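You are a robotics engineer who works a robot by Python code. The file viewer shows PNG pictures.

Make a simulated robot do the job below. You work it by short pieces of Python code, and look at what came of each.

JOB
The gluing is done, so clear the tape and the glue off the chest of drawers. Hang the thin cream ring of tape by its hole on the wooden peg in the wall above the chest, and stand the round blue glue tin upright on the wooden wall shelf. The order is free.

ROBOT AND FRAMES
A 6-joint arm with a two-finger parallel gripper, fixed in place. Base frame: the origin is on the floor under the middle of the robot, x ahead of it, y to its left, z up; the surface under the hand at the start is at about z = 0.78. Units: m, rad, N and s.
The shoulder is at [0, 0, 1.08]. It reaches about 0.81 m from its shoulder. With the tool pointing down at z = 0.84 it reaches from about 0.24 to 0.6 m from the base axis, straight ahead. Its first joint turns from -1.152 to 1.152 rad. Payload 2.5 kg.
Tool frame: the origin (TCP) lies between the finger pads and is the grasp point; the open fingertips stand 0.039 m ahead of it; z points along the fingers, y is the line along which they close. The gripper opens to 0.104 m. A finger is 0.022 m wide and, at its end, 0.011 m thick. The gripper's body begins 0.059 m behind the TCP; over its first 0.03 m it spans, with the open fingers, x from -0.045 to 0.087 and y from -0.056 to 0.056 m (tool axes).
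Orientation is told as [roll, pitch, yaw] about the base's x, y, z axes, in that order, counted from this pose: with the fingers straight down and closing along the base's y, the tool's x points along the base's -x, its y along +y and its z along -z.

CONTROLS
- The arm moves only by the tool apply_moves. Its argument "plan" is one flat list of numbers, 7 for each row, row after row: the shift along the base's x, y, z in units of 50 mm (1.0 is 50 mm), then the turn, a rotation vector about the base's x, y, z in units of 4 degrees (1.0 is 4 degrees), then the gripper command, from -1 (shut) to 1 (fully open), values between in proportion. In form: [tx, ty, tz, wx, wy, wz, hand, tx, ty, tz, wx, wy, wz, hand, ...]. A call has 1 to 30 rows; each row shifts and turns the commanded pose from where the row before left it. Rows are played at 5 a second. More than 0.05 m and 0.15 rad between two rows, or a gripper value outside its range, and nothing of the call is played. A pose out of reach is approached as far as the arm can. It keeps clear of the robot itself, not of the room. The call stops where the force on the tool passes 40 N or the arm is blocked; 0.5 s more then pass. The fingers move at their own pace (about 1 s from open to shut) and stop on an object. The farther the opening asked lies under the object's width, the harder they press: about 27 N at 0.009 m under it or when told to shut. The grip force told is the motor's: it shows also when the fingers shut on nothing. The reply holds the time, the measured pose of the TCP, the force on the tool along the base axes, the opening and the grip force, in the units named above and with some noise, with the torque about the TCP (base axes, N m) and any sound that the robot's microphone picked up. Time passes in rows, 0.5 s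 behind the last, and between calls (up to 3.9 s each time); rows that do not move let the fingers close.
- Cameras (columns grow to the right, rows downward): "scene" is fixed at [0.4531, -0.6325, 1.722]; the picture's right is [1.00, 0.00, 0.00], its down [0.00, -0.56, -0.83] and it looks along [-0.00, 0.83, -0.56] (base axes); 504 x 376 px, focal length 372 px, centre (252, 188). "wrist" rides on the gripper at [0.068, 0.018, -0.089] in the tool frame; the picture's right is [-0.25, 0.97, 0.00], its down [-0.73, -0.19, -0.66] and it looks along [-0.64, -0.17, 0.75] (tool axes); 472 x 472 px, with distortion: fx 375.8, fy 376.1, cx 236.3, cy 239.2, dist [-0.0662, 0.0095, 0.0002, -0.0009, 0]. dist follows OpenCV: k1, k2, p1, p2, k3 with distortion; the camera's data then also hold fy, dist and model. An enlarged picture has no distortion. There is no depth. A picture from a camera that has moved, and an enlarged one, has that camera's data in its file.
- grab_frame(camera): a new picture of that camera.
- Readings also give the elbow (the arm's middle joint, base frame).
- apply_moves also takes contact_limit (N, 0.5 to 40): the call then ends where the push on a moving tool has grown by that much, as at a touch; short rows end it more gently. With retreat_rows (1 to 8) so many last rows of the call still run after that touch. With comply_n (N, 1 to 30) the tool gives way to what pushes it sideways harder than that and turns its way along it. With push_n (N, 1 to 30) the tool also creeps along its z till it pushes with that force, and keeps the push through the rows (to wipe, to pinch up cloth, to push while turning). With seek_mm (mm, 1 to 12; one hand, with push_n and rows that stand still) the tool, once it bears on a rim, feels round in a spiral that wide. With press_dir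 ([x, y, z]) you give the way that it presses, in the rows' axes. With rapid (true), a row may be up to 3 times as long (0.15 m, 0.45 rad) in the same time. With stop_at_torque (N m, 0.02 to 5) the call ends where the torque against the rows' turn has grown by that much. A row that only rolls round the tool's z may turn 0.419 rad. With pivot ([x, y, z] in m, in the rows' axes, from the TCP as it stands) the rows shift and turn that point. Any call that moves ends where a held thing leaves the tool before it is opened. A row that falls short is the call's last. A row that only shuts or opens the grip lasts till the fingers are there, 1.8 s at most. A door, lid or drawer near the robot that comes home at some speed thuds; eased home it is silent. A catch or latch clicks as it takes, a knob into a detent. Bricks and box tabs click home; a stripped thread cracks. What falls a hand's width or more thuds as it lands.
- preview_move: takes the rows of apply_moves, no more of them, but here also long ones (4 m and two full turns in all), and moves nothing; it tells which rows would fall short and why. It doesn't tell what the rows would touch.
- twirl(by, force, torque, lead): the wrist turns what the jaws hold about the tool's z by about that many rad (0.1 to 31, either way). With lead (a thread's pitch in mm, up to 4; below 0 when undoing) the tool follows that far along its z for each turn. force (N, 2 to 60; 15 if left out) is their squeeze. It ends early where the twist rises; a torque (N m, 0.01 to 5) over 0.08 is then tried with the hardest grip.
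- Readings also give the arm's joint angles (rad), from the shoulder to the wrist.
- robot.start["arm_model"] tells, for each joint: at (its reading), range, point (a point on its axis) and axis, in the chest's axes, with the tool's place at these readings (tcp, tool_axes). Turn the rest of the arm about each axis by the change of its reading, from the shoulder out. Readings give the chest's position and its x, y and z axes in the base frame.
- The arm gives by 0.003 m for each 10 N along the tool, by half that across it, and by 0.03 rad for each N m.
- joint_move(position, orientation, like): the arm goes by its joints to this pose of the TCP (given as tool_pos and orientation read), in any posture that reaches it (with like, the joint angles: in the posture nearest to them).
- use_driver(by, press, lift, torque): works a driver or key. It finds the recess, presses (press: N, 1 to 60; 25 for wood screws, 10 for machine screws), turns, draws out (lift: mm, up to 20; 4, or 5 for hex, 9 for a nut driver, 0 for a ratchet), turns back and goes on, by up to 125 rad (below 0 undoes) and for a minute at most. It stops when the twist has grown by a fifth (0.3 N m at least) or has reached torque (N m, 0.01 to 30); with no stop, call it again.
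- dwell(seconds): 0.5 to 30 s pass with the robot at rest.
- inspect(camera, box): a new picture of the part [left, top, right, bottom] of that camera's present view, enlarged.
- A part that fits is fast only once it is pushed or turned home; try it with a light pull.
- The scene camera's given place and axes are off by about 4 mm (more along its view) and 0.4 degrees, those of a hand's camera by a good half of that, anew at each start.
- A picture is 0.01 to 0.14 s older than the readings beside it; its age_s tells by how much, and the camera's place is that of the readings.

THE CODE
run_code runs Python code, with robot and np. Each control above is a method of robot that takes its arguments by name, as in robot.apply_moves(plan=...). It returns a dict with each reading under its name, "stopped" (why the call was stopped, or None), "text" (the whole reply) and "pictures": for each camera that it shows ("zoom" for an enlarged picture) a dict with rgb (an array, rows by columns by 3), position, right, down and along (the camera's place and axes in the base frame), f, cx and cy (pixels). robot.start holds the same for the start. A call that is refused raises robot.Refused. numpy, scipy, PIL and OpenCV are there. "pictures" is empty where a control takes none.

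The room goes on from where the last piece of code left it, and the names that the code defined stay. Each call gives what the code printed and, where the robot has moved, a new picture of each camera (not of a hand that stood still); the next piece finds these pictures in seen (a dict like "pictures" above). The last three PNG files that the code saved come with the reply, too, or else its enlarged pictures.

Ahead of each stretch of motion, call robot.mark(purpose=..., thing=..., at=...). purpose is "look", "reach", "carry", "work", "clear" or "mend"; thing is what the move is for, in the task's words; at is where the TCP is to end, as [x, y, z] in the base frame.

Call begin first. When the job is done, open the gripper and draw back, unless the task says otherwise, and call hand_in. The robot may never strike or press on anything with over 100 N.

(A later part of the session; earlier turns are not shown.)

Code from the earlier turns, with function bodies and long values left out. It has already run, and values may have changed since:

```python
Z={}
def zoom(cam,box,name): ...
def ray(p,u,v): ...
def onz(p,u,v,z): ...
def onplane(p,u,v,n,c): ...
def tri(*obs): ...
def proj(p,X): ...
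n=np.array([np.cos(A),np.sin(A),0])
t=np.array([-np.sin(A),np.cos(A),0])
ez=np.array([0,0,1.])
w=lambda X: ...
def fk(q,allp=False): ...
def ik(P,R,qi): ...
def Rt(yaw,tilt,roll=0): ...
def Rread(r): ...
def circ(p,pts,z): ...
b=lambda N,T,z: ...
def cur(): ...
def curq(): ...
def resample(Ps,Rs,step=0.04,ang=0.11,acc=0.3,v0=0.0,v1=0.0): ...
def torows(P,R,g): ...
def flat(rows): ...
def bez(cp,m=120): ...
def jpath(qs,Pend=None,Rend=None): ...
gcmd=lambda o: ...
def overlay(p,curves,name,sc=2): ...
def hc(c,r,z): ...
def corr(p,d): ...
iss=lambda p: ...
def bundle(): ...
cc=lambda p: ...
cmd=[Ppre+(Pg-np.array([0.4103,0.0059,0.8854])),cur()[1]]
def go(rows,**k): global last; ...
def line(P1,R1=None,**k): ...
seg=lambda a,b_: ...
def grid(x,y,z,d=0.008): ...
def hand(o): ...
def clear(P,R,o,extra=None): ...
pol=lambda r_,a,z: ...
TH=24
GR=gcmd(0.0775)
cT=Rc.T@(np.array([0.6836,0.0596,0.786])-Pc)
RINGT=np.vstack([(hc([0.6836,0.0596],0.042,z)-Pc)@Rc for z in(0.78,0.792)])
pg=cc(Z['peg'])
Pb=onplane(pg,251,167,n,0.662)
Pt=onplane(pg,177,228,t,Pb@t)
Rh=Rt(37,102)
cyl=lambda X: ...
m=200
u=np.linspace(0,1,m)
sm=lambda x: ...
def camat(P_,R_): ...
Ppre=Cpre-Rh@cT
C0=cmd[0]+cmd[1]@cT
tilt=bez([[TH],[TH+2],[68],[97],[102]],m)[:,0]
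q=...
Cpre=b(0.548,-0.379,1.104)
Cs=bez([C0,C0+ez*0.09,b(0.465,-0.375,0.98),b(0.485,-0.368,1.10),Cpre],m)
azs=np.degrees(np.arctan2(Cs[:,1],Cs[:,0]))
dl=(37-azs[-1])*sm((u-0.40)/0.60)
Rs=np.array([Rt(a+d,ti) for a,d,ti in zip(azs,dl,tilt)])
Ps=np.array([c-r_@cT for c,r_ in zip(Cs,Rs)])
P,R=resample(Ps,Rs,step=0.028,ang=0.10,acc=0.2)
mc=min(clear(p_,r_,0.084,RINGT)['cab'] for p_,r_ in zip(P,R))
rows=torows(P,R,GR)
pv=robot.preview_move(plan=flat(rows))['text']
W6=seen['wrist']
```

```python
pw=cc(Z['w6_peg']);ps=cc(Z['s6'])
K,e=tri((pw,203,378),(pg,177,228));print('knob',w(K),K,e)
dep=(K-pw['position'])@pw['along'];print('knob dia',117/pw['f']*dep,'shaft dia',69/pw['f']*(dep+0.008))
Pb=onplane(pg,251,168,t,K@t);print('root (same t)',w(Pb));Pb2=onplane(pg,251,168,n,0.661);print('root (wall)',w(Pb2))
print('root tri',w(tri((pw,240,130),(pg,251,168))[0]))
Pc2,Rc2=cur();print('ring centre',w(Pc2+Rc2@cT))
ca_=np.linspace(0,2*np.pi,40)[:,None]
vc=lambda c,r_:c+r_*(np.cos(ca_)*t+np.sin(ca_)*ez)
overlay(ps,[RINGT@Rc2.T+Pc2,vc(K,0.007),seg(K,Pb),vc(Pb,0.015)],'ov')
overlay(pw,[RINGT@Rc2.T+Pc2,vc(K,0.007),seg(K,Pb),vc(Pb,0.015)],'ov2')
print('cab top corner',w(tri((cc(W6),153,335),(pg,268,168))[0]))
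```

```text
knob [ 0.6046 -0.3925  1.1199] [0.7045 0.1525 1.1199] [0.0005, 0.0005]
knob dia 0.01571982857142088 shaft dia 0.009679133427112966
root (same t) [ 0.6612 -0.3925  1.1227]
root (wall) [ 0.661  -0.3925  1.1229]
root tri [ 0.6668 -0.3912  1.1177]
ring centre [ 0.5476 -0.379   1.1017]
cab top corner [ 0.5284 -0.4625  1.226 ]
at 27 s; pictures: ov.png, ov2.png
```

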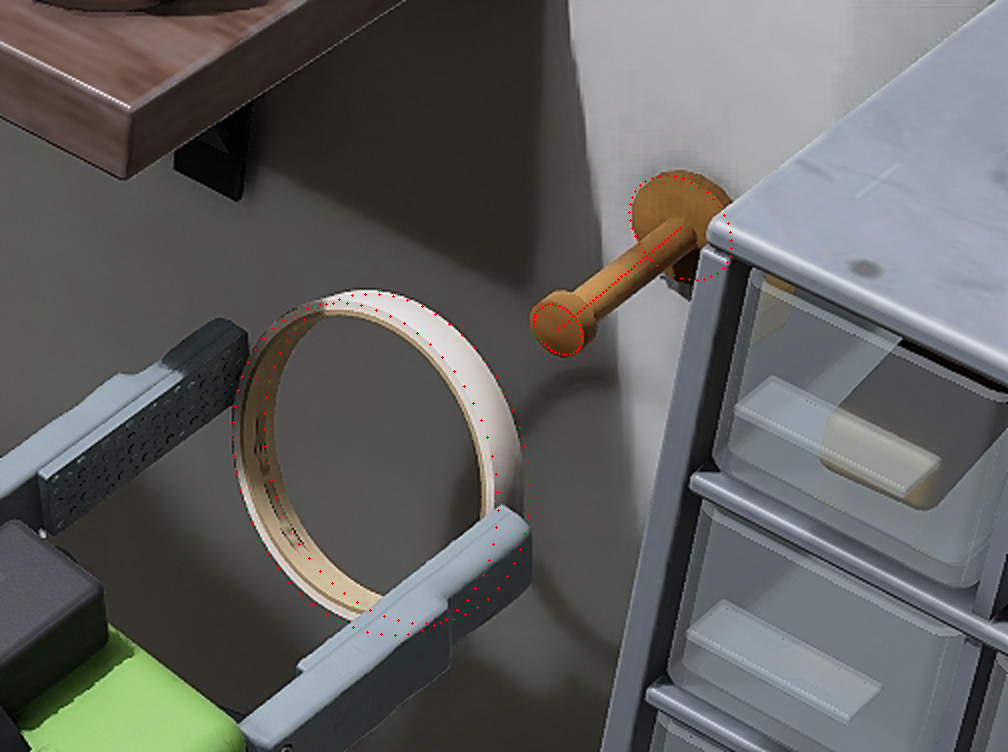

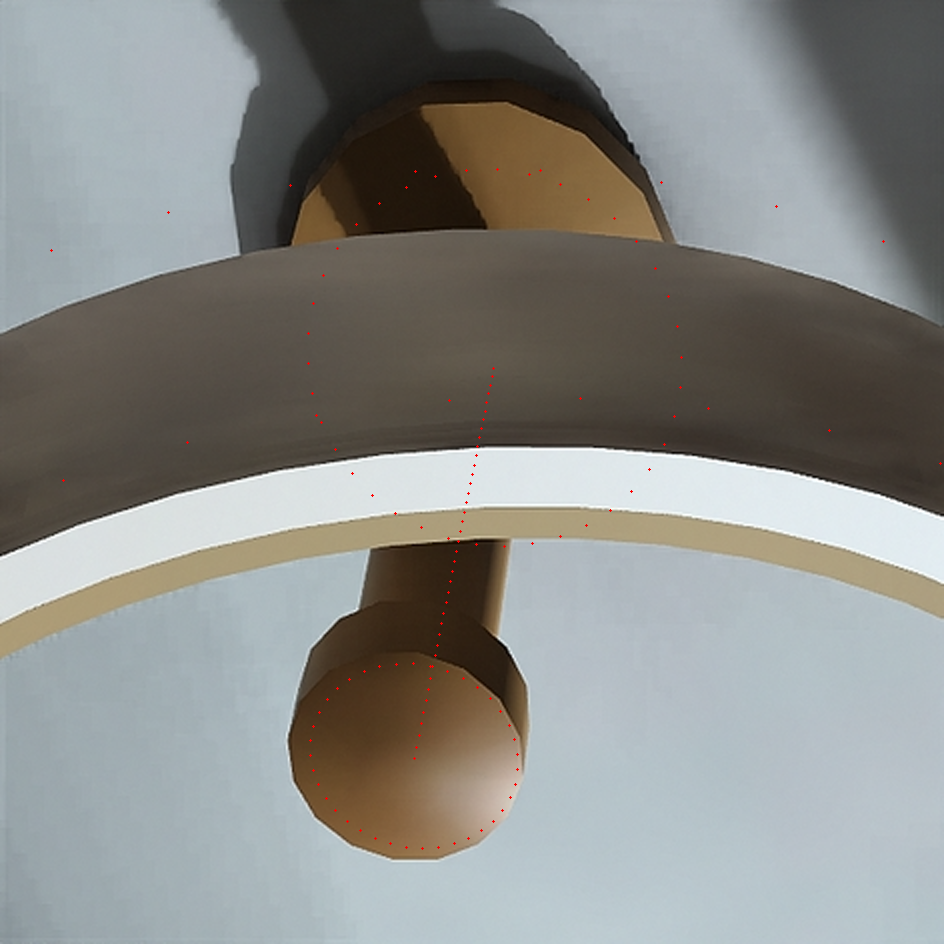

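```python
Cf=b(0.632,-0.3905,1.089);Pf=Cf-Rh@cT
print(clear(Pf,Rh,0.084,RINGT),clear(Pf,Rh,0.094))
robot.mark(purpose='carry',thing='thin cream ring of tape',at=[float(x) for x in Pf])
C0=cmd[0]+cmd[1]@cT
Cs=bez([C0,b(0.60,-0.389,1.105),b(0.632,-0.3905,1.106),Cf+ez*0.005])
Ps=Cs-Rh@cT
P,R=resample(Ps,[Rh]*len(Ps),step=0.018,acc=0.3);P[0]=cmd[0];R[0]=cmd[1]
rows=torows(P,R,GR);down=[[0,0,-0.0015/0.05,0,0,0,GR]]*4
pv=robot.preview_move(plan=flat(rows+down))['text'];print(pv)
if 'every row' in pv and clear(Pf,Rh,0.094)['cab']>0.006:
    r=go(rows);Pc2,Rc2=cur();print(w(Pc2+Rc2@cT))
    if not r['stopped']:
        gap=(Pc2+Rc2@cT)[2]-1.0885
        r=go([[0,0,-gap/3/0.05,0,0,0,GR]]*3,contact_limit=1.5);Pc2,Rc2=cur();print(w(Pc2+Rc2@cT))
    zoom('wrist',[150,130,310,290],'w7')
    zoom('scene',[305,175,401,247],'s7')
```

```text
{'shelf': 0.068, 'cab': 0.015, 'wall': 0.019, 'table': 0.186, 'bracket': 0.037, 'motor': 0.095, 'tin': 0.092, 'balm': 0.156} {'shelf': 0.068, 'cab': 0.01, 'wall': 0.022, 'table': 0.186, 'bracket': 0.032, 'motor': 0.095, 'tin': 0.092, 'balm': 0.156}
every row is in reach
t: 29.5
tool_pos: [0.6929, 0.1511, 1.0921]
orientation: [3.126, -1.361, -2.474]
ft_force: [-0.7, 0.1, -1.0]
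moment: [-0.01, 0.03, -0.02]
opening: 0.0839
finger_force: 16.3
joint angles: [-0.051, 1.112, 0.0, 1.161, -0.333, -1.255, 0.866]
elbow: [0.309, 0.0181, 1.2014] 
stopped None cmd [0.6938 0.1517 1.092 ]
[ 0.6309 -0.3901  1.0941]
t: 30.9
tool_pos: [0.6948, 0.1506, 1.0884]
orientation: [3.124, -1.361, -2.474]
ft_force: [0.9, 0.7, 1.0]
moment: [0.04, 0.0, -0.01]
opening: 0.0839
finger_force: 15.3
joint angles: [-0.052, 1.122, 0.0, 1.157, -0.326, -1.26, 0.862]
elbow: [0.3108, 0.0144, 1.198]
stopped in row 3: the force on the tool changed by as much as was asked; the commanded pose now lies on the row's line, as far along as the tool got 
stopped stopped in row 3: the force on the tool changed by as much as was asked; the commanded pose now lies on the row's line, as far along as the tool got cmd [0.6948 0.1506 1.0884]
[ 0.6319 -0.3918  1.0904]
w7 (472, 472, 3) {'position': array([0.6251, 0.1214, 1.0027]), 'right': array([-0.6274,  0.7372,  0.2508]), 'down': array([-0.515 , -0.6343,  0.5766]), 'along': array([0.5842, 0.2326, 0.7776]), 'f': 1099.0, 'cx': 254.3, 'cy': 322.4, 'age_s': 0.03}
s7 (376, 504, 3) {'position': array([ 0.4531, -0.6325,  1.722 ]), 'right': array([1.    , 0.0006, 0.    ]), 'down': array([ 0.0003, -0.5577, -0.8301]), 'along': array([-0.0005,  0.8301, -0.5577]), 'f': 1942.9, 'cx': -275.4, 'cy': 67.9, 'age_s': 0.035}
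at 31 s; pictures: scene, wrist, w7.png, s7.png
```

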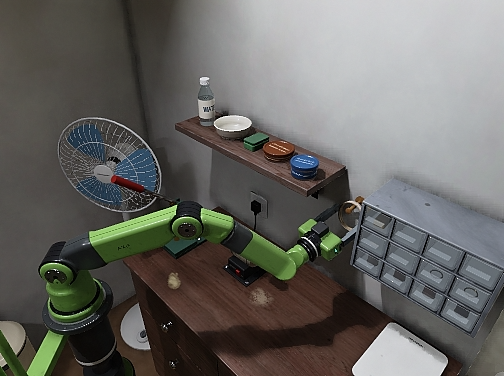

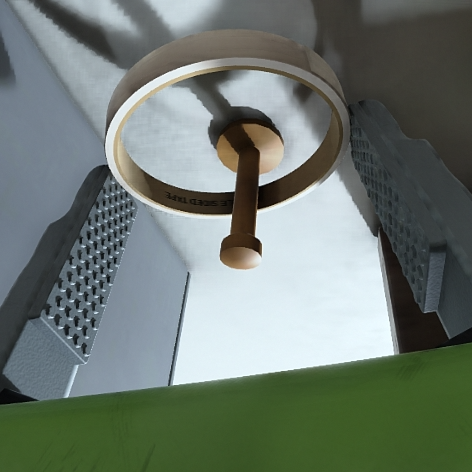

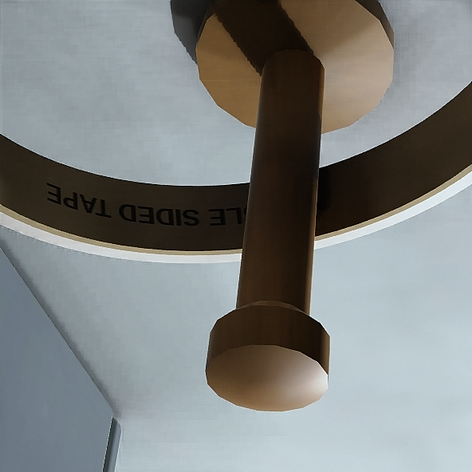

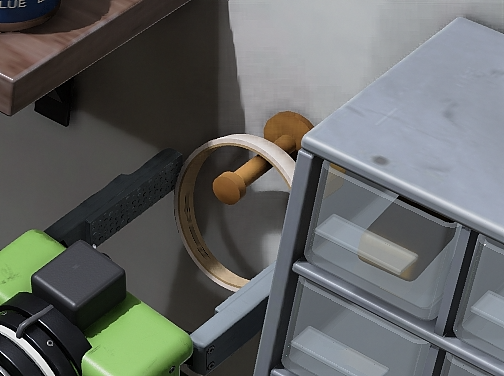

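```python
GO=gcmd(0.094)
hd=np.array([np.cos(np.radians(37)),np.sin(np.radians(37)),0])
Pe=cmd[0]-0.19*hd
P,R=line(Pe,step=0.035,acc=0.2)
print([min(clear(p_,r_,0.094).values()) for p_,r_ in zip(P,R)])
rows=[[0]*6+[GO]]*3+torows(P,R,GO)
pv=robot.preview_move(plan=flat(rows))['text'];print(pv)
if 'every row' in pv:
    robot.mark(purpose='clear',thing='thin cream ring of tape',at=[float(x) for x in Pe])
    r=go(rows)
    zoom('scene',[305,175,401,247],'s8')
    zoom('scene',[160,60,380,230],'shelf8')
```

```text
[0.008, 0.009, 0.01, 0.013, 0.016, 0.02, 0.028, 0.04, 0.055, 0.068, 0.076, 0.079]
every row is in reach
t: 34.4
tool_pos: [0.5423, 0.0367, 1.0875]
orientation: [3.124, -1.361, -2.473]
ft_force: [0.8, 0.0, 0.2]
moment: [0.01, 0.0, 0.0]
opening: 0.0939
finger_force: 0.1
joint angles: [0.223, 0.827, 0.0, 1.927, -0.264, -1.848, 0.883]
elbow: [0.2535, -0.0569, 1.2831] 
stopped None cmd [0.5431 0.0363 1.0884]
s8 (376, 504, 3) {'position': array([ 0.4531, -0.6325,  1.722 ]), 'right': array([1.    , 0.0006, 0.    ]), 'down': array([ 0.0003, -0.5577, -0.8301]), 'along': array([-0.0005,  0.8301, -0.5577]), 'f': 1942.9, 'cx': -275.4, 'cy': 67.9, 'age_s': 0.032}
shelf8 (376, 504, 3) {'position': array([ 0.4531, -0.6325,  1.722 ]), 'right': array([1.    , 0.0006, 0.    ]), 'down': array([ 0.0003, -0.5577, -0.8301]), 'along': array([-0.0005,  0.8301, -0.5577]), 'f': 822.9, 'cx': 212.2, 'cy': 283.1, 'age_s': 0.032}
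at 34 s; pictures: scene, wrist, s8.png, shelf8.png
```

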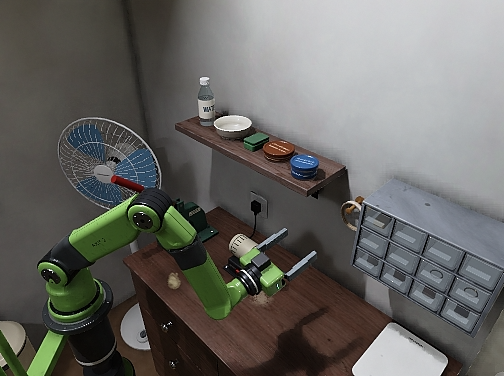

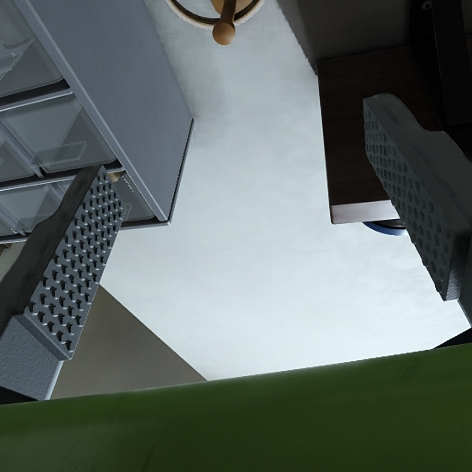

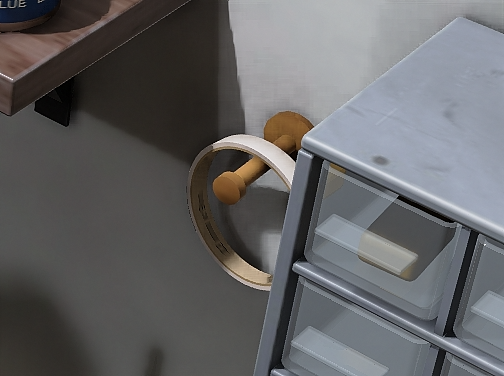

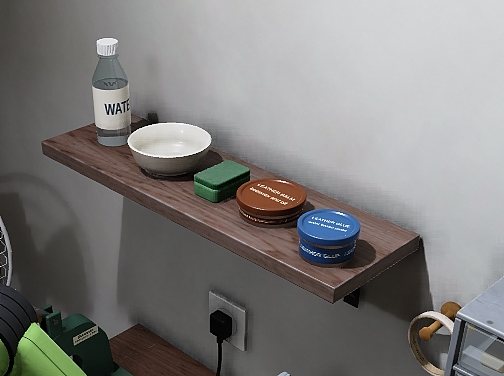

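Request:
hand_in()

```text
Handed in.
```

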